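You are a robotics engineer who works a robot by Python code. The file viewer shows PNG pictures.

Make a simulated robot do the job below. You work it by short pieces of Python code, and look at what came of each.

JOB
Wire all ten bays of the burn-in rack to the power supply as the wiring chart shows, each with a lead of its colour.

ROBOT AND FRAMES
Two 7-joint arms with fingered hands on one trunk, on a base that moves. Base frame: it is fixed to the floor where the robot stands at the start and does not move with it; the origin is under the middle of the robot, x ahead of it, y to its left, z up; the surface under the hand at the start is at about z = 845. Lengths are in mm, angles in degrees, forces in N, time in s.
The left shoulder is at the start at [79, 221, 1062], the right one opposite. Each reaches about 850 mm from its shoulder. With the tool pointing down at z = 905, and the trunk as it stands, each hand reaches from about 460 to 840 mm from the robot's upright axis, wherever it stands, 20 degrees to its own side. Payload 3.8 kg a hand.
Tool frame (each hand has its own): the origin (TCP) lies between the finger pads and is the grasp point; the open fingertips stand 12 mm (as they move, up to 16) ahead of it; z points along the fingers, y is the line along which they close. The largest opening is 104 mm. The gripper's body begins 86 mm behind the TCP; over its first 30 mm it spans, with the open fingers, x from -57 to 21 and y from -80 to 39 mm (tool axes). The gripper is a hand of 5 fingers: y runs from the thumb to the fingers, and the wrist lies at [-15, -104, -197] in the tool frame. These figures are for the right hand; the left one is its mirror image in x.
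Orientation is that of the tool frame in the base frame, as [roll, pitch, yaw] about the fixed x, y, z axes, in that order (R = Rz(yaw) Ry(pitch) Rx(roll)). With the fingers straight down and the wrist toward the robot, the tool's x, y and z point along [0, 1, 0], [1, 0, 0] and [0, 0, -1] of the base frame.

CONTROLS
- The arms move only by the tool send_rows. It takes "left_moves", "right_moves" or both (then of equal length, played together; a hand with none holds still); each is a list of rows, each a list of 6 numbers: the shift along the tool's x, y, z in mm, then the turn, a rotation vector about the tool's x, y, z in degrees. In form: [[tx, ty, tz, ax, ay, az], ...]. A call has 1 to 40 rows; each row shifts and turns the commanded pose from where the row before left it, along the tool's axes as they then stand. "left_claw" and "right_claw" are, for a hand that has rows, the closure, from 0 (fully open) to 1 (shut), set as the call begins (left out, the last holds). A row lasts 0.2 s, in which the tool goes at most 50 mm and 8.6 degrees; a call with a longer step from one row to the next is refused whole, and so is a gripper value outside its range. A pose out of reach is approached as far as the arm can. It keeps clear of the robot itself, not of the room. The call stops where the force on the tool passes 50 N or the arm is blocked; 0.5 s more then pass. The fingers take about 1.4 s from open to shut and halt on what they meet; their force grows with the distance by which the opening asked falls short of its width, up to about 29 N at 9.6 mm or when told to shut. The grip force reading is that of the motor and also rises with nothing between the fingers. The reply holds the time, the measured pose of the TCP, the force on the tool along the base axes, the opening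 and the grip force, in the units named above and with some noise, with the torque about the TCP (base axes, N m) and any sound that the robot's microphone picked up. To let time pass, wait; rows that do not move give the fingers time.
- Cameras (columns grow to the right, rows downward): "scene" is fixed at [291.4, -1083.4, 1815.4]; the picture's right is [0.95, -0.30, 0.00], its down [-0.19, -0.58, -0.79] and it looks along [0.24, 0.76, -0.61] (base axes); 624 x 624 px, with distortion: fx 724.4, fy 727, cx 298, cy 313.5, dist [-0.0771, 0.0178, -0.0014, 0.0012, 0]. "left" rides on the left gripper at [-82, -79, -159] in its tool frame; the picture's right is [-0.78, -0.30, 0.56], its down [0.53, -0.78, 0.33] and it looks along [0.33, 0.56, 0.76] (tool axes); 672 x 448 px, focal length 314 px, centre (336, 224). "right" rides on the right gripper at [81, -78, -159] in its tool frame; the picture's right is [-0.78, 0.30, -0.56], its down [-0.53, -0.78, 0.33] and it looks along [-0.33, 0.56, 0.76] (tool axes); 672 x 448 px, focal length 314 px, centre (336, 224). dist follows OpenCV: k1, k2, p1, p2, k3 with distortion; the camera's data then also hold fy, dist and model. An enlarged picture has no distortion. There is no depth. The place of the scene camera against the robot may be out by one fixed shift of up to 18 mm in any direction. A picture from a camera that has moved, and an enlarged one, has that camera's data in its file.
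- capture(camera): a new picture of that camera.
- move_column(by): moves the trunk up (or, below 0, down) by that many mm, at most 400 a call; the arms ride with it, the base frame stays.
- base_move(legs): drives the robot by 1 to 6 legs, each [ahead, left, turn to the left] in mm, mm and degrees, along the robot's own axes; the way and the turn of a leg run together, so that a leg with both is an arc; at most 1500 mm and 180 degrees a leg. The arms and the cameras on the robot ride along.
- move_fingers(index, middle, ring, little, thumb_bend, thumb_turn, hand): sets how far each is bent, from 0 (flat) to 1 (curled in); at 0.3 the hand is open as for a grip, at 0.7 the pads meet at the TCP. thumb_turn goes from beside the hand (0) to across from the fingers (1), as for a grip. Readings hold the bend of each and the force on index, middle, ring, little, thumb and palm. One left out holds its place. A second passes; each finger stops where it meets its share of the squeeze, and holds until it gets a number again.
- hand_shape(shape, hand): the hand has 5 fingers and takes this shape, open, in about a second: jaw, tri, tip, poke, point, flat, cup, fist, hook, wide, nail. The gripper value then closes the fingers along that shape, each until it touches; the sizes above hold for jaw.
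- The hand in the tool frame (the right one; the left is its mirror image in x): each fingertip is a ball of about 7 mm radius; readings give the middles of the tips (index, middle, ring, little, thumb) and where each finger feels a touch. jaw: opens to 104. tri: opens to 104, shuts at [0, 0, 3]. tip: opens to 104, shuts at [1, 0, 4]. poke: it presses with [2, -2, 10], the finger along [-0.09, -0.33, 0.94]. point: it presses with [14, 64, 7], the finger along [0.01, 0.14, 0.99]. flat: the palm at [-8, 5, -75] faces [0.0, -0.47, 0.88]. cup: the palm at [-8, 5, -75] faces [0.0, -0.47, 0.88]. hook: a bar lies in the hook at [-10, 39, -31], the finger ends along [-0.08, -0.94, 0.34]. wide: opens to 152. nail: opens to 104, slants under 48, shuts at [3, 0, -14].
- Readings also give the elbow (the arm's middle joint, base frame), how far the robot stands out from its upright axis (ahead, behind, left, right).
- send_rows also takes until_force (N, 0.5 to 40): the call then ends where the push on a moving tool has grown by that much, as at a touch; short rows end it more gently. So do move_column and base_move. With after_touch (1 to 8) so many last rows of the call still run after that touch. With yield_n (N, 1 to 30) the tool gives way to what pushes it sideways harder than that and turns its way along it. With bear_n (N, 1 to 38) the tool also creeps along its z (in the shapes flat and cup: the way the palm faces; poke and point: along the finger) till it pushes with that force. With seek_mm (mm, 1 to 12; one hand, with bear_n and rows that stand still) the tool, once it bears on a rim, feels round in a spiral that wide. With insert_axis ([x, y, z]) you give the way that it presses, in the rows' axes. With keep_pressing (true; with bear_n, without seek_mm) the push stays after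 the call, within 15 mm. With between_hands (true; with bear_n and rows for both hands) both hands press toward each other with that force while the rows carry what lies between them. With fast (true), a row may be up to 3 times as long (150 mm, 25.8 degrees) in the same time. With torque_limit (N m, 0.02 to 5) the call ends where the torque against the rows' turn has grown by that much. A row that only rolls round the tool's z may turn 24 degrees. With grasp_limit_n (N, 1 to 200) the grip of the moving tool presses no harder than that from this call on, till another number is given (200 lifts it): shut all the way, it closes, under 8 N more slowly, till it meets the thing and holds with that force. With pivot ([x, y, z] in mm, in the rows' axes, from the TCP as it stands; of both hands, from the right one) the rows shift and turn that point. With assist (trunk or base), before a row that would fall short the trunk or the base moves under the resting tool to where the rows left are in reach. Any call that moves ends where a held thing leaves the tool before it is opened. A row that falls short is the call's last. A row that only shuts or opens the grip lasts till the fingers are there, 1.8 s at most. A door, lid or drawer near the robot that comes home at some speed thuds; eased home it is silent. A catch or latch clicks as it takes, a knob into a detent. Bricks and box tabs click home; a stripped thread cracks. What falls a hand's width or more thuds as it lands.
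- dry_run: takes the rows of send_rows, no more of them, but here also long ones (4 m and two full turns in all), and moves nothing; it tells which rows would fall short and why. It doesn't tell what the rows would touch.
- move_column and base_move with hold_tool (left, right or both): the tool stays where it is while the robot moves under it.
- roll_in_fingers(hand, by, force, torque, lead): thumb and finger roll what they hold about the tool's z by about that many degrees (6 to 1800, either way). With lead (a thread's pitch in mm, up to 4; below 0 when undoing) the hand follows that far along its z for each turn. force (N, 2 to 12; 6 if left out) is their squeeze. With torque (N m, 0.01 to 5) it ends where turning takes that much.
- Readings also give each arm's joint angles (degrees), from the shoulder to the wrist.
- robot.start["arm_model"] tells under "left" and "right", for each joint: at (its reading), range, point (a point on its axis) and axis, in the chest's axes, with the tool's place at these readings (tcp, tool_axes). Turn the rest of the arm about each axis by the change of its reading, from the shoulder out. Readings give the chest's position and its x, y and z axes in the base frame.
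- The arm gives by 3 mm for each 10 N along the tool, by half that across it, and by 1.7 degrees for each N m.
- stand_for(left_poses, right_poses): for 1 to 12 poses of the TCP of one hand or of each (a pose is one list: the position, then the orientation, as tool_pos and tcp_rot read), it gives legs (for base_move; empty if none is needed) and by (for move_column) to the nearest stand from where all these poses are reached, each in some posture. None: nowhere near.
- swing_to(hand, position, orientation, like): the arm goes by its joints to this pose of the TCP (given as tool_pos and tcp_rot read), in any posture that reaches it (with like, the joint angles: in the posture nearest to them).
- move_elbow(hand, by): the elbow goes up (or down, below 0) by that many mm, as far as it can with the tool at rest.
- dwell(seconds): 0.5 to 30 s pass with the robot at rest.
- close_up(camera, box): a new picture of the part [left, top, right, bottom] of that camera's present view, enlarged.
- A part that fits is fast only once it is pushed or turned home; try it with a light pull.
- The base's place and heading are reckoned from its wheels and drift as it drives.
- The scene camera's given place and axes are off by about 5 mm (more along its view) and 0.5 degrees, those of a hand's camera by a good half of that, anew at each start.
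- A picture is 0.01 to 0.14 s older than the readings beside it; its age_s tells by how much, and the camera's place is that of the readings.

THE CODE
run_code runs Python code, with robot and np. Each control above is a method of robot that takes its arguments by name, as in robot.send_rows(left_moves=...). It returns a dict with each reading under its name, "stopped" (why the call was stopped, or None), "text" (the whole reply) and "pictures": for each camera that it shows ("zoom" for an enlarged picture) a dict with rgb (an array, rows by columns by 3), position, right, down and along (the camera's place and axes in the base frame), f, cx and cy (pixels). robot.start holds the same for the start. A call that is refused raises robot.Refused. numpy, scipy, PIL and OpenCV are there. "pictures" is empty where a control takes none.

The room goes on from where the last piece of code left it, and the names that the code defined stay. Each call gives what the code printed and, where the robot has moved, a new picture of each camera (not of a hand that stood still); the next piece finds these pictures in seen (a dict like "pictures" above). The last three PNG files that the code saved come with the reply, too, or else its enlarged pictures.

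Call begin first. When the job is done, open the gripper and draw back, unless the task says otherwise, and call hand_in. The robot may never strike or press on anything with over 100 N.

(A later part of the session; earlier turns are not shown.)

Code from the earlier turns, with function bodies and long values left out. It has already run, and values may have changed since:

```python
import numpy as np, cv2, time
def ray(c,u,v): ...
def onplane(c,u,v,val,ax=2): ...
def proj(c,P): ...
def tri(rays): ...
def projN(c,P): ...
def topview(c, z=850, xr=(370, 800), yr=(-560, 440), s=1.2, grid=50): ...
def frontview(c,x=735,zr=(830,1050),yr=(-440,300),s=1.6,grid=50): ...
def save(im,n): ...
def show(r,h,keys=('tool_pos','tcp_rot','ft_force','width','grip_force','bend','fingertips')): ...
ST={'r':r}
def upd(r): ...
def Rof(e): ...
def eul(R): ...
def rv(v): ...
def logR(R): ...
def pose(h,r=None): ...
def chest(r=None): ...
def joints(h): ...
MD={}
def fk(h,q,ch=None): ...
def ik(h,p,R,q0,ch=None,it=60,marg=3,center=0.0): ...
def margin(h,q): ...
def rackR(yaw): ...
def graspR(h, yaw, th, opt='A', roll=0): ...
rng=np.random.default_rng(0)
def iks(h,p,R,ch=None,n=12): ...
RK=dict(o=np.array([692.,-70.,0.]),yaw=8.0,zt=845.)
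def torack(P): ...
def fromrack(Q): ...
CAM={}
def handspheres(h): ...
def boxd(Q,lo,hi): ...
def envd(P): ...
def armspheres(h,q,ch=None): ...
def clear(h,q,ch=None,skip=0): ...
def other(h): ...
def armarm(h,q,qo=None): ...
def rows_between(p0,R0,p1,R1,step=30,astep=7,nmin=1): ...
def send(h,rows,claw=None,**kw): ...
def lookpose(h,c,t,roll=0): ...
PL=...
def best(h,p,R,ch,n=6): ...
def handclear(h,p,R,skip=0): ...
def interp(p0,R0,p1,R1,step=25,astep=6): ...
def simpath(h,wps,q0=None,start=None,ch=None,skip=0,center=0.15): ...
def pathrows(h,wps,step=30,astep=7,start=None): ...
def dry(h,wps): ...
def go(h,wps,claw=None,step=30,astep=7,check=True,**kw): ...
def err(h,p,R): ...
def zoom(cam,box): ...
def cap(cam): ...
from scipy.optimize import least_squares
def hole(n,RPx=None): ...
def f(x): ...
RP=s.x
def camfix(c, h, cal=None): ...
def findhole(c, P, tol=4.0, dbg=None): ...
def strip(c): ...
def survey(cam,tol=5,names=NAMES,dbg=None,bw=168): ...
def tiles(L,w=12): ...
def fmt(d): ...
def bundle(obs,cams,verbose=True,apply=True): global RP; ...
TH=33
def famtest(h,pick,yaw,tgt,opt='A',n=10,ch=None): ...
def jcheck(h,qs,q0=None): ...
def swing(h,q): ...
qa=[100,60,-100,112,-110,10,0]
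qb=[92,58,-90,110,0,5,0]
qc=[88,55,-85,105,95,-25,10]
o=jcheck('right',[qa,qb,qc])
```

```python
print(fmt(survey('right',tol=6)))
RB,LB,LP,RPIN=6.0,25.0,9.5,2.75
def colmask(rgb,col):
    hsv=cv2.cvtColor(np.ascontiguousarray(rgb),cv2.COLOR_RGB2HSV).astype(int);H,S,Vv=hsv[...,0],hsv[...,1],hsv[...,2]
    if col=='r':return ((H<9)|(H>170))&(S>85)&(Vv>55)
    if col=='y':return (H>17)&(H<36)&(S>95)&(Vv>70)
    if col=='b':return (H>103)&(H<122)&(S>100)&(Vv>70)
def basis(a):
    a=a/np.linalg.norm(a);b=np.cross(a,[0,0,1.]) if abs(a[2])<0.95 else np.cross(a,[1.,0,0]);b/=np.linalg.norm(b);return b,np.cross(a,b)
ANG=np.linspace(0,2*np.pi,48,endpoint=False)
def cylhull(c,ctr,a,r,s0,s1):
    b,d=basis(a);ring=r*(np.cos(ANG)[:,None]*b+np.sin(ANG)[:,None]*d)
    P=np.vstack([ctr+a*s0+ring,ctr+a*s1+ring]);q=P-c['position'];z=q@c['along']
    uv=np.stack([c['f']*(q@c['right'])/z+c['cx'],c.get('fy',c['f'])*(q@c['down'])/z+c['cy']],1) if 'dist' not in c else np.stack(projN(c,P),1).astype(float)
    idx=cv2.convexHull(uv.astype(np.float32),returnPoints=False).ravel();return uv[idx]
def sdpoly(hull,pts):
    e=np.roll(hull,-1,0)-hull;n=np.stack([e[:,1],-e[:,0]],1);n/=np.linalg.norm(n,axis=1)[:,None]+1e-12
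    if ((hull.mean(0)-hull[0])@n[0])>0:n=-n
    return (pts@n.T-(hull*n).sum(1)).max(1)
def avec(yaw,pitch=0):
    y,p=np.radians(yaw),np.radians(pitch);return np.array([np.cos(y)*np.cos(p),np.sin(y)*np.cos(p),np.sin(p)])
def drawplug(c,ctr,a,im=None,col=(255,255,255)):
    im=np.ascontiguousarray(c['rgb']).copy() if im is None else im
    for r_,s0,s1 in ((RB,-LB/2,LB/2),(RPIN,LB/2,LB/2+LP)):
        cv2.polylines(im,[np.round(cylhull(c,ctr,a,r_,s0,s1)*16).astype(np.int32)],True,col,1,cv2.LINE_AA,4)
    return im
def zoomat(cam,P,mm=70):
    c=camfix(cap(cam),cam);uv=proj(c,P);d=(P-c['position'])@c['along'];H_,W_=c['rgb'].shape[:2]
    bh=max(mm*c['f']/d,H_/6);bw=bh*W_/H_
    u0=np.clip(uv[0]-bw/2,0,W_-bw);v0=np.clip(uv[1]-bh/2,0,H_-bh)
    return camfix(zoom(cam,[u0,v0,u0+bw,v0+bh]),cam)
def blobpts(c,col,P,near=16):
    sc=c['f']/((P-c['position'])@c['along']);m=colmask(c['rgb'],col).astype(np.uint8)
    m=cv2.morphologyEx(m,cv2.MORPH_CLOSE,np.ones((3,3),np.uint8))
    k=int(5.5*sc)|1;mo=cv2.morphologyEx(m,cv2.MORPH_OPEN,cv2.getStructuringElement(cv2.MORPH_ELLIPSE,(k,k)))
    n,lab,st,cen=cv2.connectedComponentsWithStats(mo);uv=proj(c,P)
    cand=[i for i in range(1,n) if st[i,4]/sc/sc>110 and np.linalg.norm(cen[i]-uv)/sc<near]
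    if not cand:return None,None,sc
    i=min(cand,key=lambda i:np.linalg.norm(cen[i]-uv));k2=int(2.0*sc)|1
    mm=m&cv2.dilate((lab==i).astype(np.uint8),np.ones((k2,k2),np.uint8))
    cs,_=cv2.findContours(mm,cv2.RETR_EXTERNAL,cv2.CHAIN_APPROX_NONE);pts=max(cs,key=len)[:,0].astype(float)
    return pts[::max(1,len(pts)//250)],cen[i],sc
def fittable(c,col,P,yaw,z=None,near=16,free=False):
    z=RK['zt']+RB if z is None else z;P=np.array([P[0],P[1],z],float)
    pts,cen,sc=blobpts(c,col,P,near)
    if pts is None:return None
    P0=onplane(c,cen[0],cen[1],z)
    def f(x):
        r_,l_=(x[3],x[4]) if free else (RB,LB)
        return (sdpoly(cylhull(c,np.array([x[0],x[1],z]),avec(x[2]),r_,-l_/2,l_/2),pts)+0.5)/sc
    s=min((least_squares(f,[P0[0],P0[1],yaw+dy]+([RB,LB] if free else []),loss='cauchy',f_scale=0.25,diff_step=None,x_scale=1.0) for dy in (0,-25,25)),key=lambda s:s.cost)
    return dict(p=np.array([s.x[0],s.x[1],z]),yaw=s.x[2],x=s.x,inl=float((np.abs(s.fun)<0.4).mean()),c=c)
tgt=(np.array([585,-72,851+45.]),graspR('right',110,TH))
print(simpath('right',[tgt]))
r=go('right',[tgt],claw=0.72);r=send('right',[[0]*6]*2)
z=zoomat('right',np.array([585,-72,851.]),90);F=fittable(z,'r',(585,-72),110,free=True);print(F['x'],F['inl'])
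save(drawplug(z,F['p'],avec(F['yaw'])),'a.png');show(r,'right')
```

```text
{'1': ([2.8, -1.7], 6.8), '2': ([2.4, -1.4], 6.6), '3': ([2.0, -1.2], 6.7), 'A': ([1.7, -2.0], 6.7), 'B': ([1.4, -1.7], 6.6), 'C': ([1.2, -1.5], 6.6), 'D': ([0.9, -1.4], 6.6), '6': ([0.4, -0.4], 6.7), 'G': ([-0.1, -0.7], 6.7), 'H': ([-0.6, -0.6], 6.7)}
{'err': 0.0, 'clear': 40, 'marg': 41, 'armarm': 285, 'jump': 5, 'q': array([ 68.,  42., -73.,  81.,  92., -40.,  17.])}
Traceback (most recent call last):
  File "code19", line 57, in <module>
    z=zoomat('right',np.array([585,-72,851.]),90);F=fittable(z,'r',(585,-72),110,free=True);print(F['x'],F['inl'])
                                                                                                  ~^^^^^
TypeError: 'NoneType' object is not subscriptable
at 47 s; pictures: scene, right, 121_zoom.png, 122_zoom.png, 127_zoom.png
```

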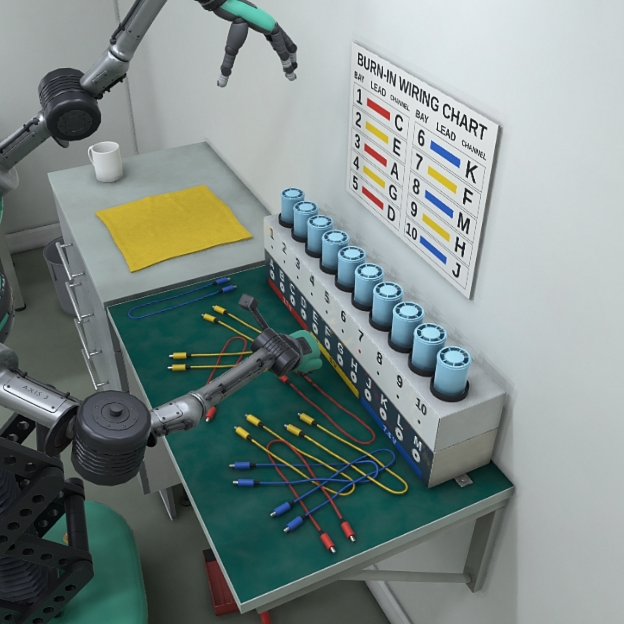

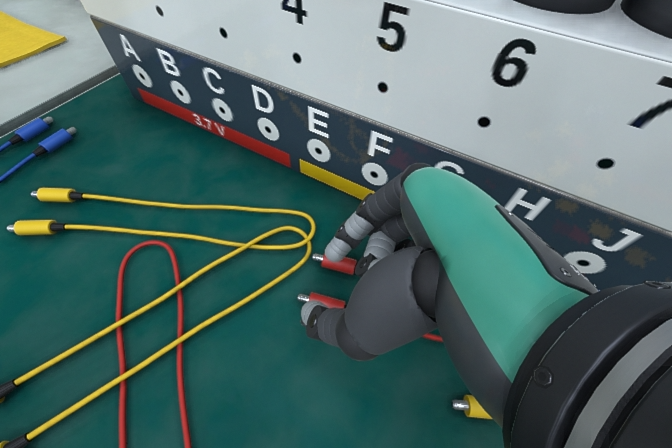

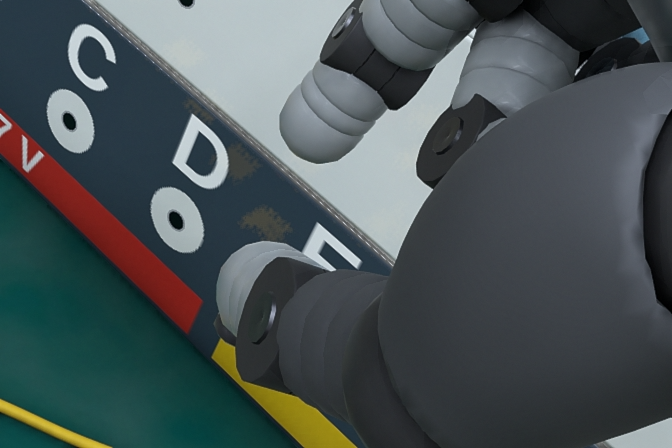

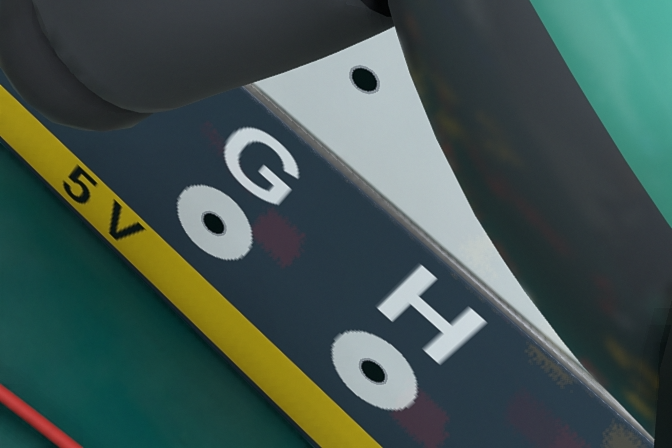

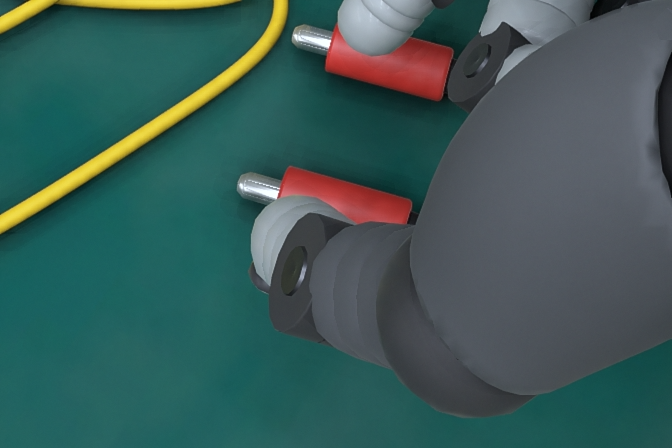

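```python
P=np.array([585,-72,851.]);a=avec(110);side=np.cross([0,0,1.],a)
ZS=[]
for off,Rr in (((-45*a+[0,0,40]),graspR('right',110,TH)),((-50*a-25*side+[0,0,60]),graspR('right',110,TH,roll=20)),((-40*a+[0,0,30]),graspR('right',110,TH))):
    t=(P+off,Rr);s=simpath('right',[t]);print(s)
    if s['clear']<20:continue
    go('right',[t]);send('right',[[0]*6]*2)
    z=zoomat('right',P,90);F=fittable(z,'r',P,110,free=True);ZS.append((z,F));print(F and (F['x'],F['inl']))
print(tri([ray(z,*proj(z,F['p'])) for z,F in ZS if F]))
save(np.hstack([drawplug(z,F['p'],avec(F['yaw']))[:,130:550] for z,F in ZS if F]),'a.png')
```

```text
{'err': 0.0, 'clear': 34, 'marg': 61, 'armarm': 346, 'jump': 5, 'q': array([ 70.,  43., -76.,  75., 103., -41.,   6.])}
(array([586.46, -70.87, 111.79,   6.12,  24.58]), 0.9085872576177285)
{'err': 0.0, 'clear': -5, 'marg': 42, 'armarm': 310, 'jump': 11, 'q': array([ 78.,  24., -72.,  44., 100., -68.,   8.])}
{'err': 0.0, 'clear': 25, 'marg': 60, 'armarm': 365, 'jump': 4, 'q': array([ 70.,  43., -78.,  74., 104., -39.,   6.])}
(array([587.69, -69.78, 112.01,   6.09,  24.61]), 0.9131652661064426)
(array([576.84, -87.19, 892.69]), [0.579783172076627, 0.5797831720766733])
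at 49 s; pictures: scene, right, a.png
```

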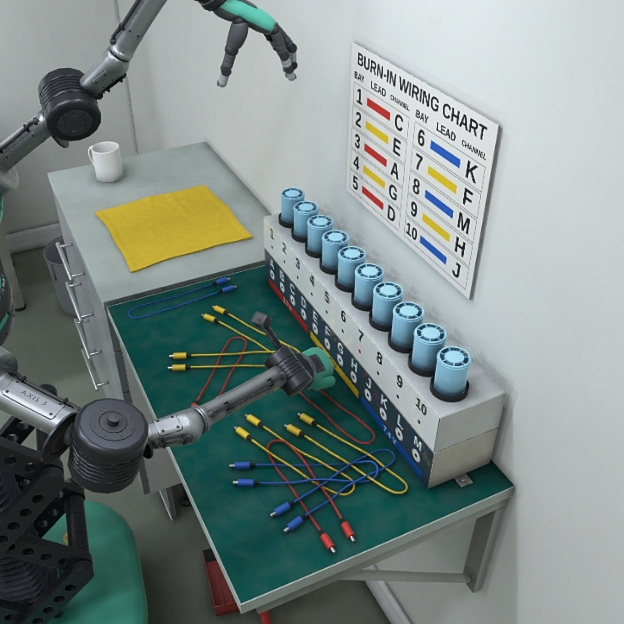

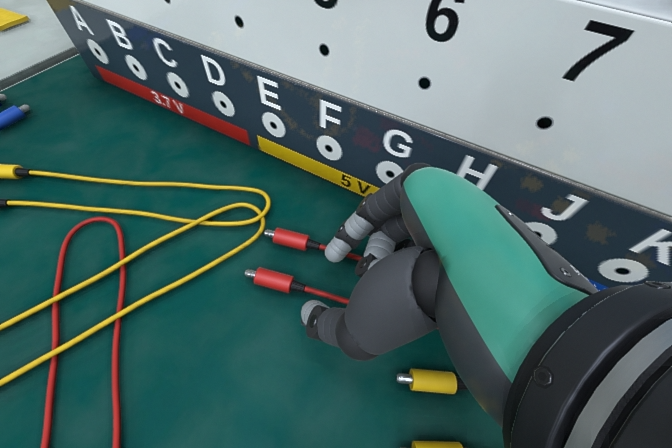

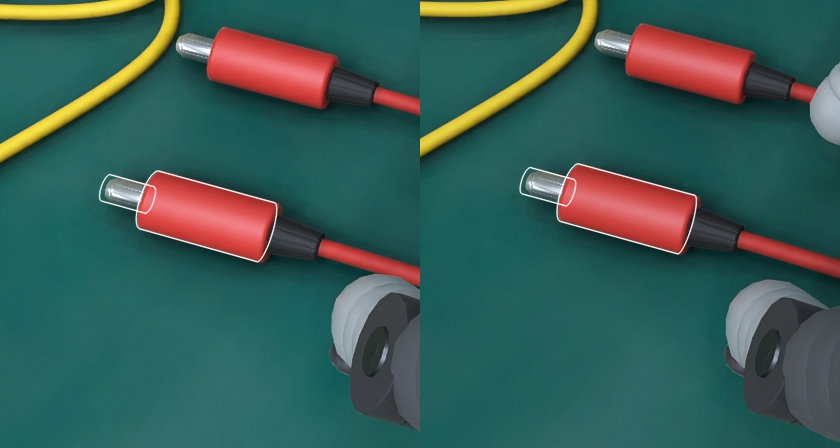

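```python
LB=24.6;RB=6.05;LP=9.0
def meas():
    z=zoomat('right',P,70);F=fittable(z,'r',P,111);return z,F
for i in range(4):
    r=send('right',[[0]*6]*2);z,F=meas();print('still',pose('right')[0],z['position'],z['along']*100,F['x'])
p0,R0=pose('right')
for d in ([0,0,10],[0,0,-10],[10,0,0],[-10,0,0],[-10,0,0],[10,0,0],[0,10,0],[0,-10,0],[0,-10,0],[0,10,0]):
    r=send('right',[list(R0.T@np.array(d,float))+[0,0,0],[0]*6]);z,F=meas();print(d,pose('right')[0],z['position'],F['x'])
save(np.zeros((8,8,3),np.uint8),'a.png')
```

```text
still [ 598.8 -109.1  881.1] [ 533.48 -154.87 1062.02] [ 47.43  30.91 -82.43] [587.69 -69.88 112.  ]
still [ 598.8 -109.1  881.1] [ 533.48 -154.87 1062.02] [ 47.43  30.91 -82.43] [587.69 -69.87 112.  ]
still [ 598.8 -109.1  881.1] [ 533.48 -154.87 1062.02] [ 47.43  30.91 -82.43] [587.7  -69.88 111.98]
still [ 598.8 -109.1  881.1] [ 533.48 -154.87 1062.02] [ 47.43  30.91 -82.43] [587.7  -69.88 111.98]
[0, 0, 10] [ 599.5 -108.9  889.7] [ 532.48 -154.86 1071.23] [585.78 -70.77 111.99]
[0, 0, -10] [ 598.7 -109.4  878.8] [ 532.88 -154.77 1061.22] [587.29 -69.76 111.95]
[10, 0, 0] [ 608.2 -110.5  880.4] [ 541.68 -155.57 1062.32] [585.78 -70.5  111.96]
[-10, 0, 0] [ 597.5 -109.5  882.5] [ 532.58 -155.67 1062.33] [587.11 -70.98 112.07]
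[-10, 0, 0] [ 588.6 -110.2  880. ] [ 523.18 -155.27 1062.32] [587.94 -69.33 111.93]
[10, 0, 0] [ 597.3 -110.   882.1] [ 532.28 -155.76 1062.33] [587.42 -70.62 111.97]
[0, 10, 0] [599.3 -99.1 881.1] [ 532.48 -145.07 1061.82] [586.48 -70.95 111.91]
[0, -10, 0] [ 599.2 -108.6  880.5] [ 532.18 -154.97 1062.82] [586.89 -69.17 111.96]
[0, -10, 0] [ 599.  -118.8  881.8] [ 533.29 -163.96 1061.72] [586.43 -69.6  112.05]
[0, 10, 0] [ 597.5 -109.8  880.4] [ 531.78 -155.06 1063.23] [586.43 -70.44 112.05]
at 59 s; pictures: scene, a.png
```

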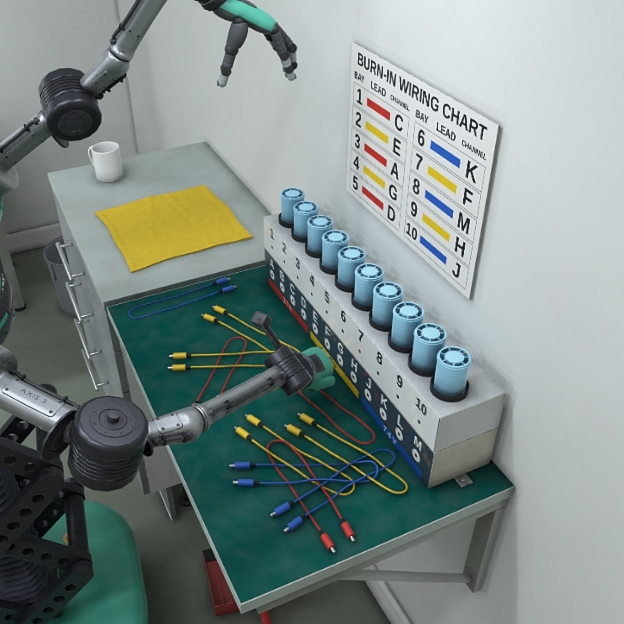

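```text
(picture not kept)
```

```python
CMD={}
def resync(h): CMD[h]=pose(h)
for h in ('left','right'):resync(h)
def applyrows(T,rows):
    p,R=T
    for w in rows: p=p+R@np.array(w[:3]);R=R@rv(w[3:])
    return p,R
def send(h,rows,claw=None,gain=None,**kw):
    a={h+'_moves':rows}
    if claw is not None:a[h+'_claw']=claw
    r=upd(robot.send_rows(**a,**kw));pm,Rm=pose(h);p,R=applyrows(CMD[h],rows)
    dp=pm-p;dw=logR(Rm@R.T);mv=np.abs(np.array(rows)).sum()
    if r['stopped'] or 'bear_n' in kw or np.linalg.norm(dp)>5 or np.linalg.norm(dw)>2:CMD[h]=(pm,Rm)
    else:
        g=gain if gain is not None else (0 if mv<1e-6 else 0.3 if mv>60 else 0.15)
        CMD[h]=(p+g*dp,rv(g*dw)@R)
    return r
def pathrows(h,wps,step=30,astep=7,start=None):
    p,R=start or CMD[h];rows=[]
    for p1,R1 in wps:
        p1=np.array(p1,float);rows+=rows_between(p,R,p1,R1,step,astep);p,R=p1,R1
    return rows
def shift(h,d,n=1,hold=0,**kw):
    t=CMD[h][1].T@np.array(d,float)/n
    return send(h,[[float(x) for x in t]+[0.,0.,0.]]*n+[[0.]*6]*hold,**kw)
_sw=swing
def swing(h,q):
    r=_sw(h,q);resync(h);return r
def tips(h):
    p,R=CMD[h];t=np.array(ST['r'][h+'_fingertips']);return p+t[[0,4]]@R.T
P=np.array([586.7,-70.2,851.]);yw=112;Rg=graspR('right',yw,TH);G=np.array([0.3,-0.7,3.2])
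go('right',[(P+[0,0,25]-Rg@G,Rg)],claw=0.775)
print(pose('right')[0],fk('right',joints('right'))[0],CMD['right'][0])
r=shift('right',[0,0,-17],n=2,hold=2);print(pose('right')[0],fk('right',joints('right'))[0],CMD['right'][0]);show(r,'right')
r=shift('right',[0,0,-12],n=12,until_force=2);print(r['text'][:150]);show(r,'right');print(fk('right',joints('right'))[0],tips('right'),r['right_finger forces'])
z=zoomat('right',P,70);save(z['rgb'],'a.png')
```

```text
[589.  -73.  877.7] [588.31 -72.63 878.7 ] [588.37 -72.15 878.27]
[587.7 -72.3 861.7] [587.94 -73.06 862.82] [588.27 -72.17 861.34]
stopped: None t 60.3
   tool_pos [587.7, -72.3, 861.7]
   tcp_rot [-179.9, -33.0, 112.1]
   ft_force [0.0, -0.4, 0.6]
   width 24.4
   grip_force 0.0
   bend [0.61, 0.93, 0.95, 0.96, 0.6, 1.0]
   fingertips [[-0.2, 19.2, 3.9], [-9.0, -3.7, -46.7], [-25.4, -6.9, -54.5], [-35.4, -8.5, -62.0], [0.1, -20.5, 2.5]]
time_s: 62.3
left_tool_pos: [591.6, 75.5, 1393.0]
left_tcp_rot: [-179.9, -0.1, 89.9]
left_ft_force: [0.4, 0.3, 0.2]
left_wrist_torque: [0.0, -0.03, 0.
stopped: stopped in row 7 (right hand): the force on the tool changed by as much as was asked; the commanded pose now lies on the row's line, as far along as the tool got t 62.3
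   tool_pos [588.8, -70.4, 858.0]
   tcp_rot [-179.9, -33.0, 112.1]
   ft_force [0.1, 0.1, 2.5]
   width 23.1
   grip_force 0.0
   bend [0.6, 0.93, 0.95, 0.96, 0.62, 1.0]
   fingertips [[-0.2, 19.2, 3.9], [-9.0, -3.7, -46.7], [-25.4, -6.9, -54.5], [-35.4, -8.5, -62.0], [0.1, -20.5, 2.5]]
[588.94 -71.04 858.54] [[605.84 -61.35 854.59]
 [569.27 -76.79 855.99]] [0.0, 0.0, 0.0, 0.0, 2.3, 0.0]
at 62 s; pictures: scene, right, a.png
```

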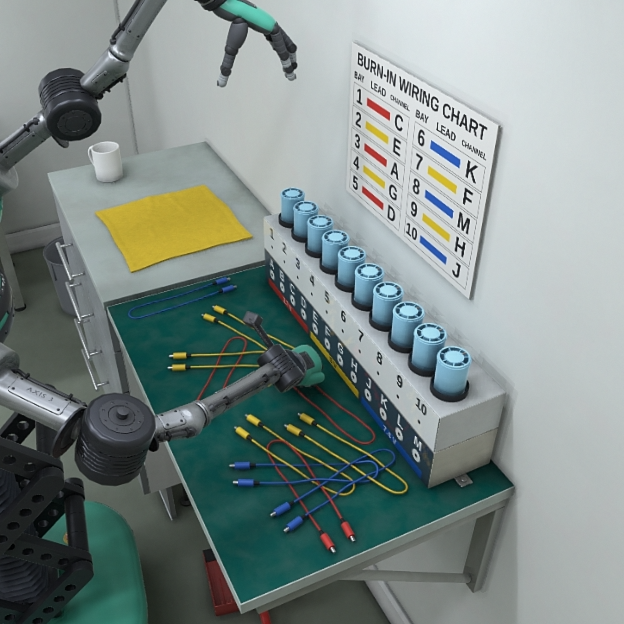

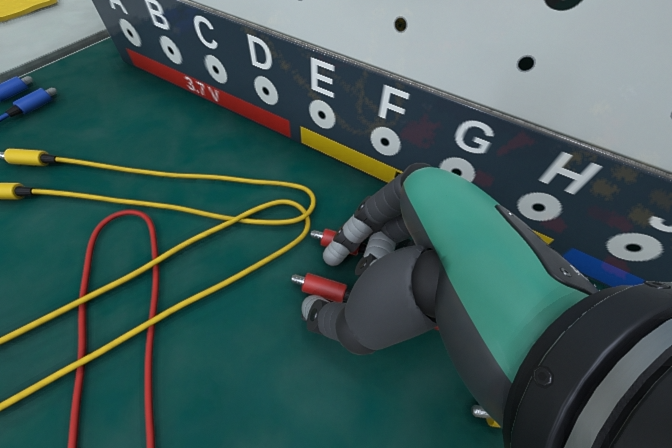

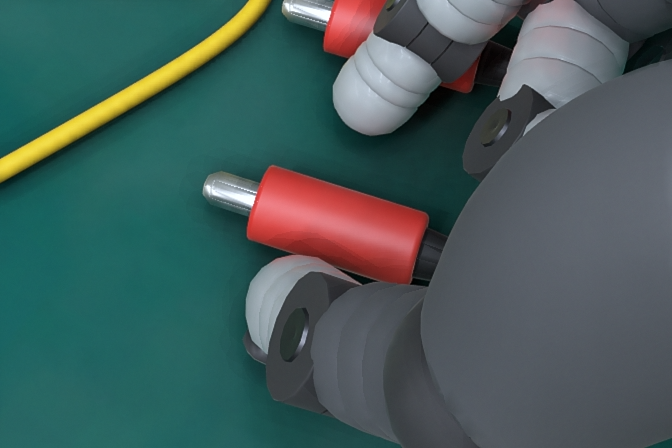

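```python
def ff(h): r=ST['r'];print(' F',r[h+'_ft_force'],'w',r[h+'_width'],'grip',r[h+'_grip_force'],'ff',r[h+'_finger forces'],'tips',np.array(r[h+'_fingertips'])[[0,4]].tolist(),'z',r[h+'_tool_pos'][2],'stop',r['stopped'])
r=shift('right',[0,0,-1.5],n=2,hold=1);ff('right')
r=send('right',[[0]*6]*3,claw=1.0,grasp_limit_n=8);ff('right')
r=send('right',[[0]*6]*3);ff('right')
print([l for l in r['text'].split('\n') if 'right' in l and ('touch' in l or 'feel' in l)])
z1=zoomat('right',P,70)
r=shift('right',[0,0,16],n=4,hold=2);ff('right')
z2=zoomat('right',P+[0,0,16],70);z3=zoomat('scene',P+[0,0,16],70)
save(np.hstack([z1['rgb'][:,130:550],z2['rgb'][:,130:550],z3['rgb'][88:536,100:520]]),'a.png')
```

```text
F [0.3, -0.2, 1.5] w 24.8 grip 0.0 ff [0.7, 0.0, 0.0, 0.0, 1.3, 0.0] tips [[-0.2, 19.2, 3.9], [0.0, -19.6, 2.3]] z 858.1 stop None
 F [0.0, -0.3, 2.2] w 4.2 grip 5.0 ff [1.7, 0.1, 0.1, 0.0, 2.7, 0.0] tips [[0.7, 8.2, 4.9], [1.3, -15.7, 3.9]] z 858.4 stop None
 F [-0.6, 1.1, 1.8] w 6.0 grip 5.2 ff [3.1, 0.0, 0.0, 0.1, 4.3, 0.0] tips [[1.7, 7.5, 4.4], [1.0, -14.4, 2.7]] z 858.1 stop None
['right_touch: [[1.0, 3.1, 5.6], -, -, -, [-0.3, -10.3, 6.1]]']
 F [-0.6, 0.2, 0.2] w 0.1 grip 1.5 ff [0.0, 0.0, 0.1, 0.0, 0.1, 0.1] tips [[2.6, 4.8, 3.9], [0.0, -9.0, 2.9]] z 872.9 stop stopped in row 6 (right hand): the held thing left the tool; the commanded pose is now the measured one
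at 67 s; pictures: scene, right, a.png
```

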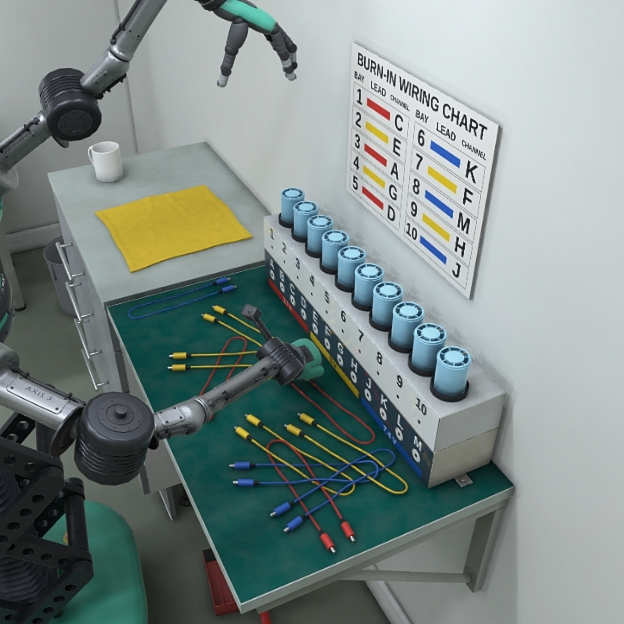

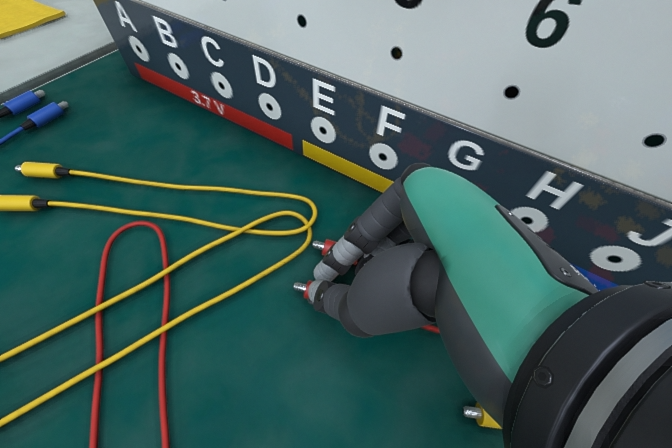

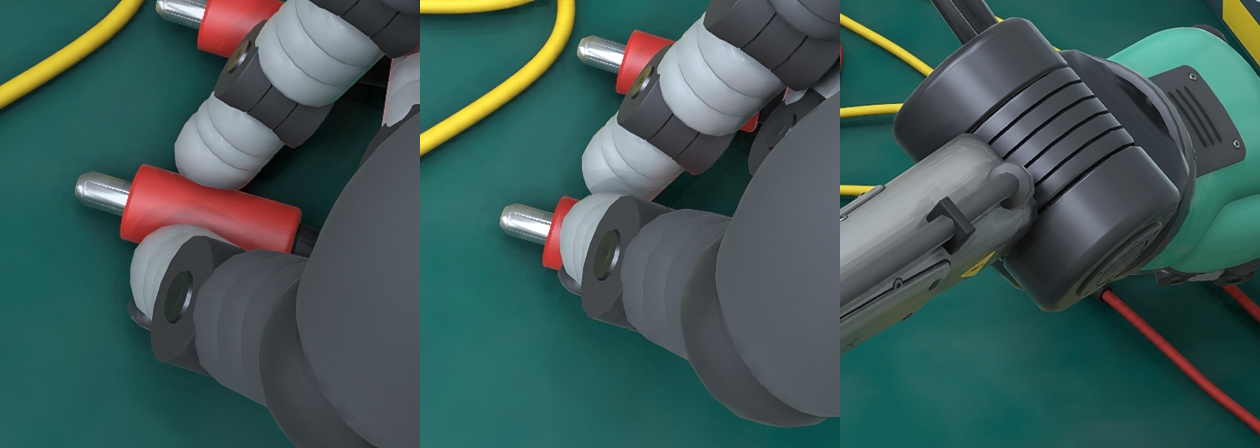

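```python
r=send('right',[[0]*6]*2,claw=0.775)
def facerect(c,vr,zr,s=6,u=0):
    Vv,Z=np.meshgrid(np.arange(vr[1],vr[0],-1/s),np.arange(zr[1],zr[0],-1/s))
    W=fromrack(np.stack([np.full_like(Vv,u),Vv,Z],-1));uu,vv=projN(c,W)
    im=cv2.remap(np.ascontiguousarray(c['rgb']),uu,vv,cv2.INTER_LINEAR)
    for z in range(int(np.ceil(zr[0]/5)*5),int(zr[1]),5):
        y=int(round((zr[1]-z)*s));cv2.line(im,(0,y),(12,y),(255,0,255),1);cv2.putText(im,str(z),(14,y+4),0,0.35,(255,0,255),1)
    return im
z=zoomat('right',fromrack([0,55,865]),110);z4=zoomat('scene',fromrack([0,-270,865]),110)
save(np.hstack([facerect(z,(10,100),(830,905)),facerect(z4,(-315,-225),(830,905))]),'a.png')
# left view candidates
def lookcands(h,target,cams,n=4):
    out=[]
    for cpos in cams:
        for roll in range(-180,180,45):
            for aim in (0,25):
                p,R=lookpose(h,cpos,target,roll)
                Rc=R@CAM[h]['R'];s=1 if h=='right' else -1
                R=rv(Rc[:,1]*aim*s)@R;p=np.array(cpos,float)-R@CAM[h]['p']
                if handclear(h,p,R)<30:continue
                for q in iks(h,p,R,None,n)[:2]:
                    out.append((round(min(margin(h,q),clear(h,q),armarm(h,q)-30)),cpos,roll,aim,np.round(q).astype(int).tolist(),round(clear(h,q)),round(armarm(h,q))))
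    return sorted(out,key=lambda o:-o[0])
for o in lookcands('left',P,[(480,200,930),(450,180,960)],3)[:10]:print(o)
print(joints('left'))
```

```text
(54, (450, 180, 960), 90, 25, [57, 45, -63, 90, -43, 36, 49], 83, 101)
(47, (480, 200, 930), 135, 25, [57, 49, -67, 97, -45, 41, 4], 56, 103)
(47, (480, 200, 930), 135, 25, [80, 51, -97, 97, -17, 34, -15], 56, 103)
(42, (450, 180, 960), 135, 0, [37, 30, -40, 102, 58, -59, -119], 43, 78)
(41, (450, 180, 960), 90, 25, [32, 18, -17, 90, 91, -64, -115], 46, 101)
(38, (480, 200, 930), 90, 25, [35, 15, -13, 77, 100, -73, -130], 49, 103)
(38, (450, 180, 960), 135, 25, [60, 50, -69, 106, -65, 32, 30], 88, 87)
(32, (480, 200, 930), 135, 0, [62, 44, -73, 95, -88, 33, 46], 32, 73)
(31, (450, 180, 960), 90, 0, [69, 41, -78, 84, -67, 42, 77], 31, 79)
(31, (450, 180, 960), 90, 0, [89, 40, -106, 84, -39, 31, 63], 31, 79)
[ 121.5   -6.4  -23.    29.9   22.5 -107.3   17.7]
at 69 s; pictures: scene, right, a.png
```

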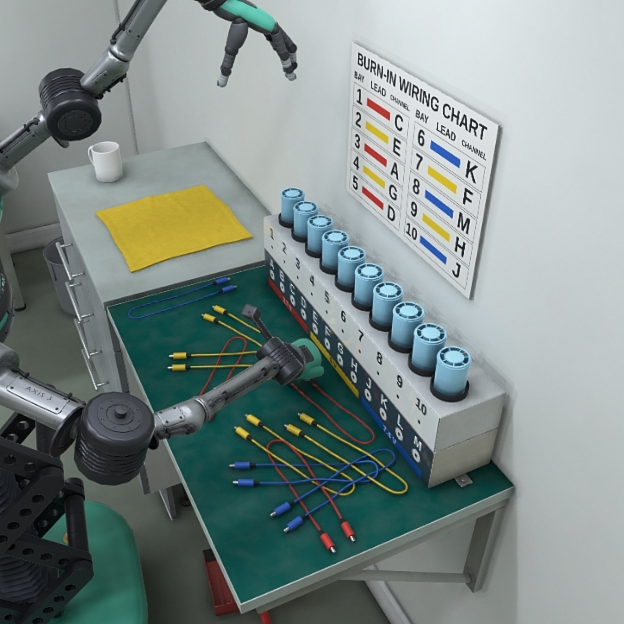

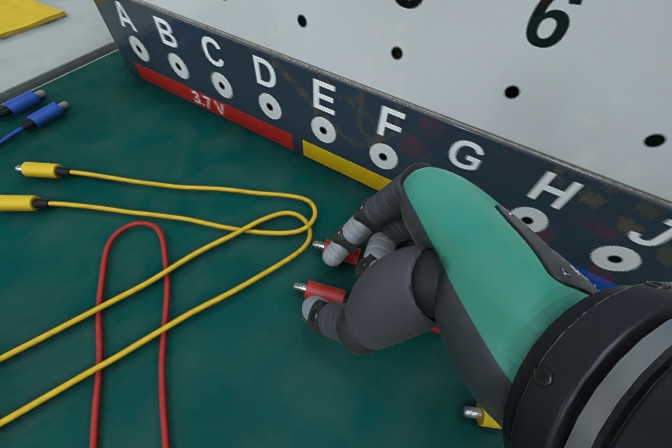

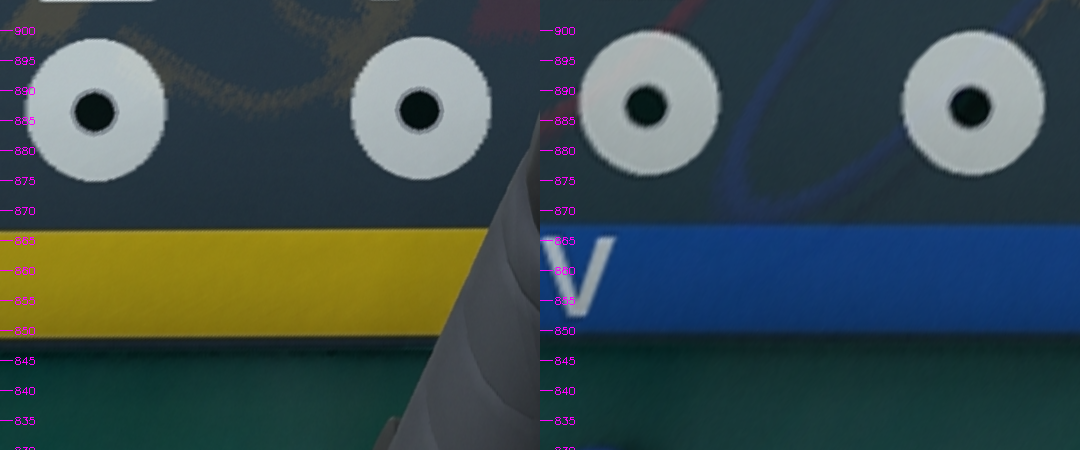

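```python
RK['zt']=848.;RB=6.0;LB=24.2
r=upd(robot.hand_shape(shape='tip',hand='left'));r=send('left',[[0]*6],claw=0.8)
q1=[100,30,-50,70,0,-60,20];q2=[80,50,-70,90,-30,10,40];q3=[57,45,-63,90,-43,36,49]
for o in jcheck('left',[q1,q2,q3]):print(o)
```

```text
{'clear': 22, 'armarm': 352, 'dev': 60, 'sink': 0, 'xmin': 592, 'end': [721.0, 309.0, 1452.0]}
{'clear': 12, 'armarm': 224, 'dev': 83, 'sink': 0, 'xmin': 688, 'end': [688.0, 109.0, 1185.0]}
{'clear': 14, 'armarm': 101, 'dev': 15, 'sink': 0, 'xmin': 568, 'end': [568.0, 27.0, 968.0]}
at 72 s; pictures: scene, left
```

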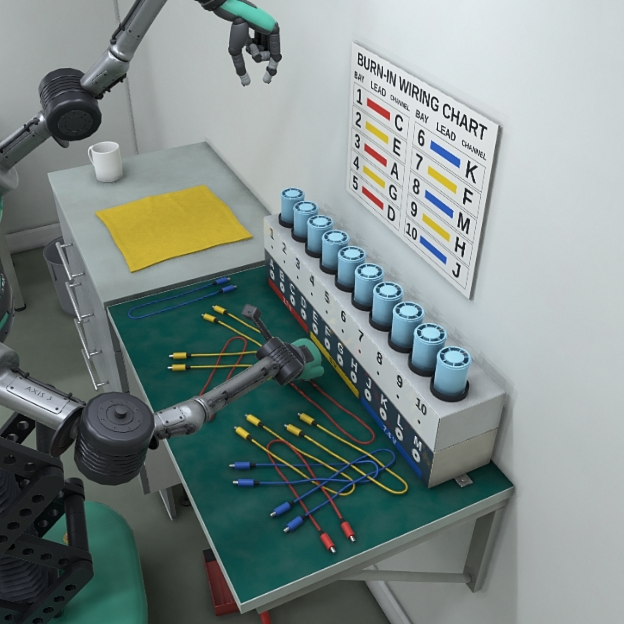

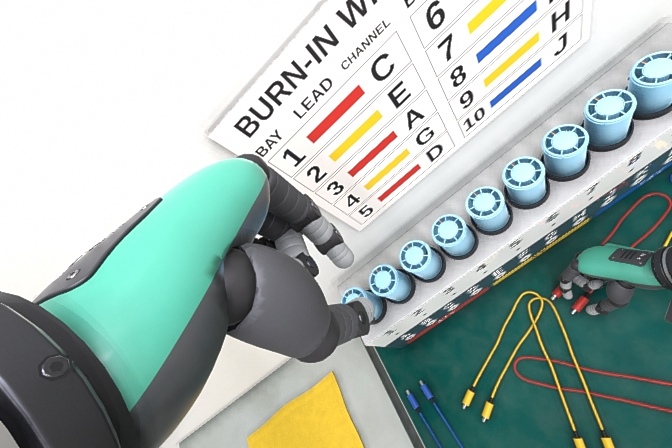

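```python
def bodyclear(h,q):
    P,r=armspheres(h,q);cp,cR=chest();a=np.array([cp[0],cp[1],500.]);b=cp+cR@np.array([60,0,330.])
    P=np.vstack([P[:-7],P[-4:]]);r=np.r_[r[:-7],r[-4:]]
    t=np.clip((P-a)@(b-a)/((b-a)@(b-a)),0,1);return float((np.linalg.norm(P-(a+t[:,None]*(b-a)),axis=1)-170-r).min())
def segscore(h,q0,q1,n=12):
    m=1e9;p0=fk(h,q0)[0];p1=fk(h,q1)[0]
    for t in np.linspace(0,1,n+1)[1:]:
        q=q0+(q1-q0)*t;p=fk(h,q)[0]
        m=min(m,clear(h,q),armarm(h,q),bodyclear(h,q)+20,230-np.linalg.norm(p-(p0+(p1-p0)*t)),3*(p[2]-min(p0[2],p1[2])+45))
    return m
def planswing(h,qg,want=80,tries=250):
    q0=joints(h);qg=np.array(qg,float);g=MD[h]['rng']
    def sc(W):
        L=[q0]+W+[qg];return min(segscore(h,L[i],L[i+1]) for i in range(len(L)-1))
    s=sc([])
    if s>=want:return [qg],s
    W=[q0+(qg-q0)*t for t in (1/3,2/3)];s=sc(W)
    for i in range(tries):
        if s>=want:break
        W2=[np.clip(w+rng.normal(0,12,7)*(rng.random()<0.7),g[:,0]+8,g[:,1]-8) for w in W];s2=sc(W2)
        if s2>s:W,s=W2,s2
    return W+[qg],s
W,s=planswing('left',q3,want=75);print(s,np.round(W));print(jcheck('left',W))
if s>=70:
    for q in W: swing('left',q);print(joints('left'))
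    z=zoomat('left',P,70);save(z['rgb'],'a.png')
```

```text
75.16449648204603 [[136.  12. -39.  33.  83. -32.  37.]
 [ 82.   2. -15.  87.  45. -19. 145.]
 [ 57.  45. -63.  90. -43.  36.  49.]]
[{'clear': 135, 'armarm': 352, 'dev': 78, 'sink': 0, 'xmin': 525, 'end': [525.0, 85.0, 1804.0]}, {'clear': 195, 'armarm': 320, 'dev': 72, 'sink': 0, 'xmin': 525, 'end': [531.0, 52.0, 1638.0]}, {'clear': 75, 'armarm': 75, 'dev': 121, 'sink': 0, 'xmin': 531, 'end': [568.0, 27.0, 968.0]}]
[135.5  11.1 -36.   32.8  80.5 -33.   36.3]
Traceback (most recent call last):
  File "code26", line 26, in <module>
    for q in W: swing('left',q);print(joints('left'))
                ~~~~~^^^^^^^^^^
  File "code22", line 29, in swing
    r=_sw(h,q);resync(h);return r
  File "code17", line 12, in swing
    r=upd(robot.swing_to(hand=h,position=[float(x) for x in p],orientation=[float(x) for x in eul(R)],like=[float(x) for x in q]))
          ~~~~~~~~~~~~~~^^^^^^^^^^^^^^^^^^^^^^^^^^^^^^^^^^^^^^^^^^^^^^^^^^^^^^^^^^^^^^^^^^^^^^^^^^^^^^^^^^^^^^^^^^^^^^^^^^^^^^^^^
Refused: it found no way there; nothing moved
at 74 s; pictures: scene, left
```

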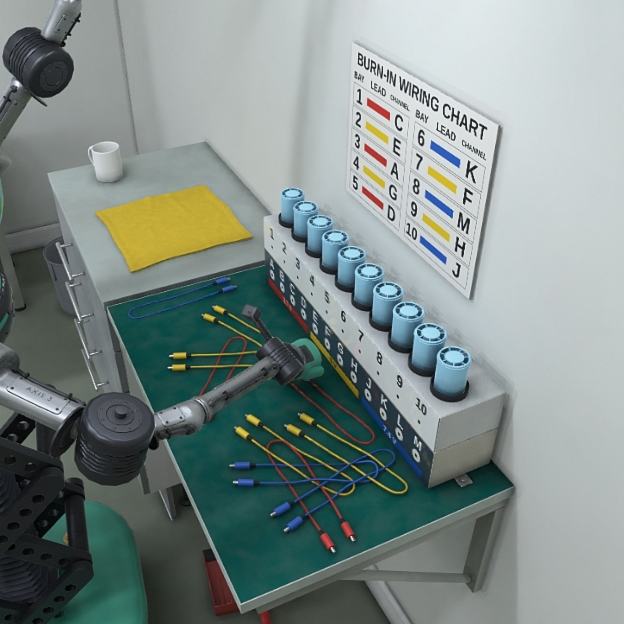

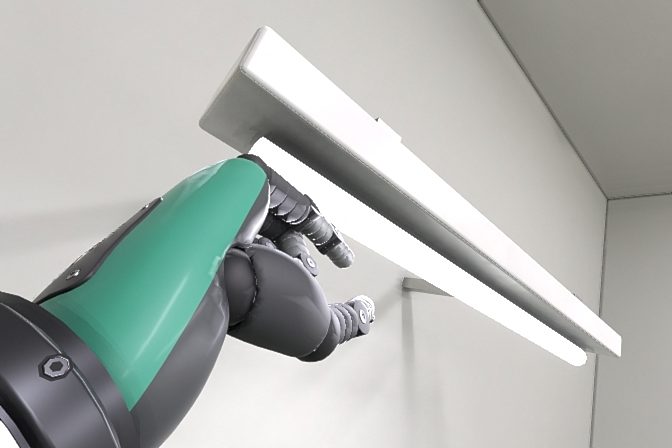

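```python
c=camfix(cap('left'),'left');ff('left');print(pose('left')[0],torack(pose('left')[0]),torack(c['position']))
def onwall(c,u,v,uu=135):
    o,d=ray(c,u,v);n=rackR(RK['yaw'])[:,0];t=(uu-torack(o)[0])/(d@n);return o+t*d
B=onwall(c,405,284);print('bracket',torack(B))
for nm,uv,dz in (('near front low',(240,72),0),('near back low',(200,125),0),('far front low',(621,356),0),('near front top',(266,27),30),('tube near',(252,152),-25),('tube far',(582,362),-25)):
    print(nm,torack(onplane(c,uv[0],uv[1],B[2]+dz)), torack(onplane(c,uv[0],uv[1],B[2]+dz-20)))
```

```text
F [-0.2, 0.3, -0.7] w 18.8 grip 0.1 ff [0.0, 0.0, 0.0, 0.0, 0.0, 0.1] tips [[-0.3, 17.8, 3.6], [0.0, -18.3, 3.2]] z 1802.9 stop None
[ 526.3   85.7 1802.9] [-144.33  177.07 1802.9 ] [-301.6   290.46 1775.9 ]
bracket [ 135.   -181.4  1902.41]
near front low [-113.21  277.73 1902.41] [-143.    279.74 1882.41]
near back low [  -8.57  278.51 1902.41] [ -54.9   280.4  1882.41]
far front low [-118.54 -519.72 1902.41] [-147.48 -391.64 1882.41]
near front top [-125.3   277.81 1932.41] [-147.83  279.43 1912.41]
tube near [ -74.45  241.79 1877.41] [-119.2   251.38 1857.41]
tube far [ -53.79 -539.59 1877.41] [-102.62 -376.05 1857.41]
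at 74 s; pictures: none, as the robot has not moved
```

```python
def envd(P):
    Q=torack(P)
    return np.minimum.reduce([boxd(Q,[-400,-420,700],[200,1200,RK['zt']]),boxd(Q,[0,-345,800],[130,345,1020]),boxd(Q,[22,-335,800],[95,335,1103]),125-Q[...,0],boxd(Q,[-420,385,700],[200,1200,RK['zt']+15]),boxd(Q,[-150,-900,1850],[200,300,1960])])
p,R=pose('left');resync('left')
wps=[(p+[-10,0,-100],R),(p+[10,20,-350],R)]
s=simpath('left',wps);print(s);print(dry('left',wps)['text'])
if s['err']<3 and s['clear']>20:
    go('left',wps);print(joints('left'))
    def segscore(h,q0,q1,n=12):
        m=1e9;p0=fk(h,q0)[0];p1=fk(h,q1)[0]
        for t in np.linspace(0,1,n+1)[1:]:
            q=q0+(q1-q0)*t;p=fk(h,q)[0]
            m=min(m,clear(h,q),armarm(h,q),bodyclear(h,q)+20,200-np.linalg.norm(p-(p0+(p1-p0)*t)),3*(p[2]-min(p0[2],p1[2])+45),1620-p[2])
        return m
    W,s=planswing('left',q3,want=78,tries=500);print(s,np.round(W));print(jcheck('left',W))
```

```text
{'err': 0.0, 'clear': 18, 'marg': 32, 'armarm': 388, 'jump': 13, 'q': array([ 63.,  40., -22., 112.,  39., -19.,  78.])}
every row is in reach
left fingertips at the last pose, as now bent (base frame): [[547.0, 108.0, 1467.0], [520.0, 148.0, 1440.0], [526.0, 159.0, 1426.0], [531.0, 168.0, 1418.0], [528.0, 96.0, 1440.0]]
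at 74 s; pictures: scene
```

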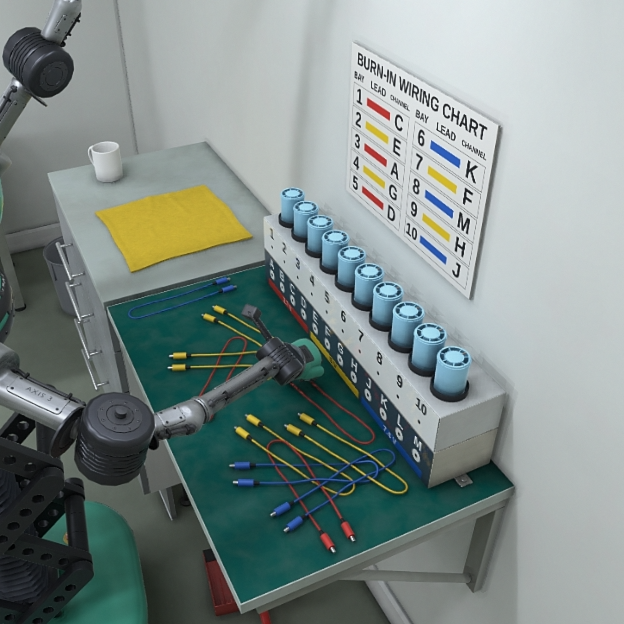

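```python
go('left',wps);print(joints('left'))
def segscore(h,q0,q1,n=12):
    m=1e9;p0=fk(h,q0)[0];p1=fk(h,q1)[0]
    for t in np.linspace(0,1,n+1)[1:]:
        q=q0+(q1-q0)*t;p=fk(h,q)[0]
        m=min(m,clear(h,q),armarm(h,q),bodyclear(h,q)+20,200-np.linalg.norm(p-(p0+(p1-p0)*t)),3*(p[2]-min(p0[2],p1[2])+45),1620-p[2])
    return m
pL,RL=fk('left',np.array(q3,float))[:2]
wps=[(pL+[-40,60,200],RL),(pL,RL)]
print(simpath('left',wps));print(dry('left',wps)['text'])
```

```text
[ 65.4  44.  -26.6 112.   30.3 -16.8  90.1]
{'err': 0.0, 'clear': 83, 'marg': 33, 'armarm': 102, 'jump': 7, 'q': array([ 63.,  47., -71.,  90., -34.,  33.,  43.])}
every row is in reach
left fingertips at the last pose, as now bent (base frame): [[564.0, 11.0, 973.0], [544.0, 56.0, 999.0], [550.0, 64.0, 1015.0], [552.0, 69.0, 1027.0], [578.0, 41.0, 962.0]]
at 77 s; pictures: scene, left
```

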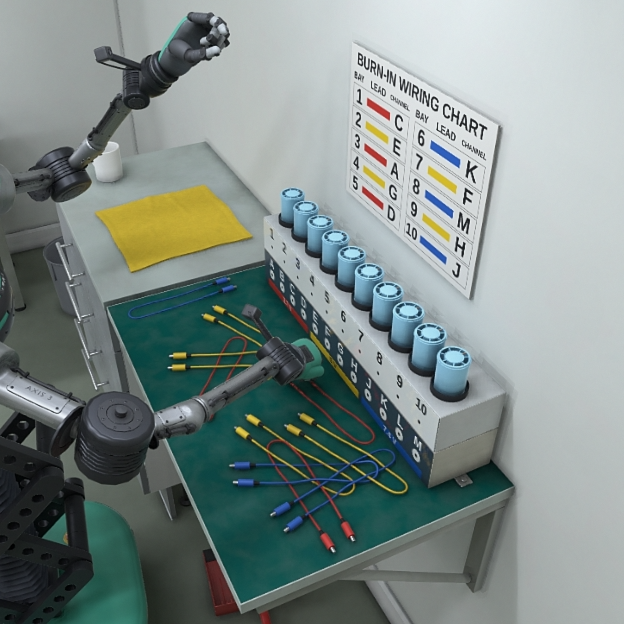

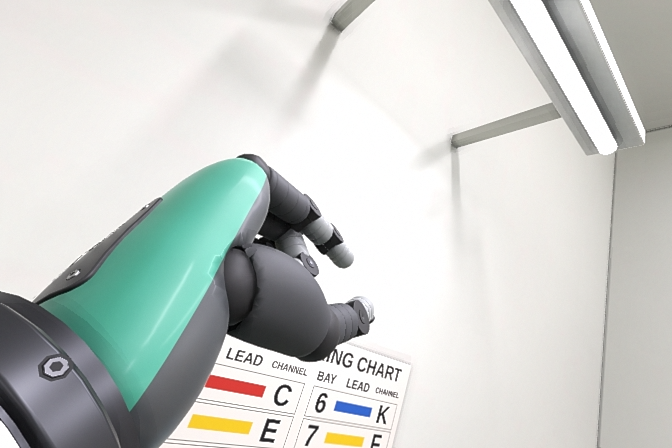

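```python
go('left',wps[:1]);print(fmt(survey('left',tol=7)))
go('left',wps[1:]);print(joints('left'));print(fmt(survey('left',tol=7)))
def upright(z,size=420):
    # rotate picture so that base z points up
    up=np.array([0,0,1.]);ang=np.degrees(np.arctan2(up@z['right'],-(up@z['down'])))
    H_,W_=z['rgb'].shape[:2];M=cv2.getRotationMatrix2D((W_/2,H_/2),ang,1.0);M[:,2]+=[size/2-W_/2,size/2-H_/2]
    return cv2.warpAffine(np.ascontiguousarray(z['rgb']),M,(size,size))
z=zoomat('right',np.array([586.5,-70,854.]),70);F=fittable(z,'r',(586.5,-70),111);print(F and (F['x'],F['inl']))
P=np.array([586.3,-70.5,854.])
z0=zoomat('left',P+[0,0,10],70)
r=shift('right',[0,0,-10],n=2,hold=1)
r=shift('right',[0,0,-10],n=10,until_force=3);ff('right');print(r['right_touch'] if 'right_touch' in r else None)
z1=zoomat('left',P+[0,0,10],70)
save(np.hstack([upright(z0),upright(z1)]),'a.png')
```

```text
{}
[ 67.1  47.7 -77.1  90.2 -27.3  31.9  39.2]
{}
(array([587.13, -69.51, 113.82]), 0.5161290322580645)
 F [-0.5, -1.1, 0.6] w 21.2 grip 0.2 ff [0.0, 0.1, 0.0, 0.1, 1.3, 0.0] tips [[0.4, 18.0, 3.1], [-0.1, -20.1, 3.0]] z 857.7 stop stopped in row 9 (right hand): the force on the tool changed by as much as was asked; the commanded pose now lies on the row's line, as far along as the tool got
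[None, None, None, None, [-5.1, -22.1, 11.8]]
at 86 s; pictures: scene, right, left, a.png
```

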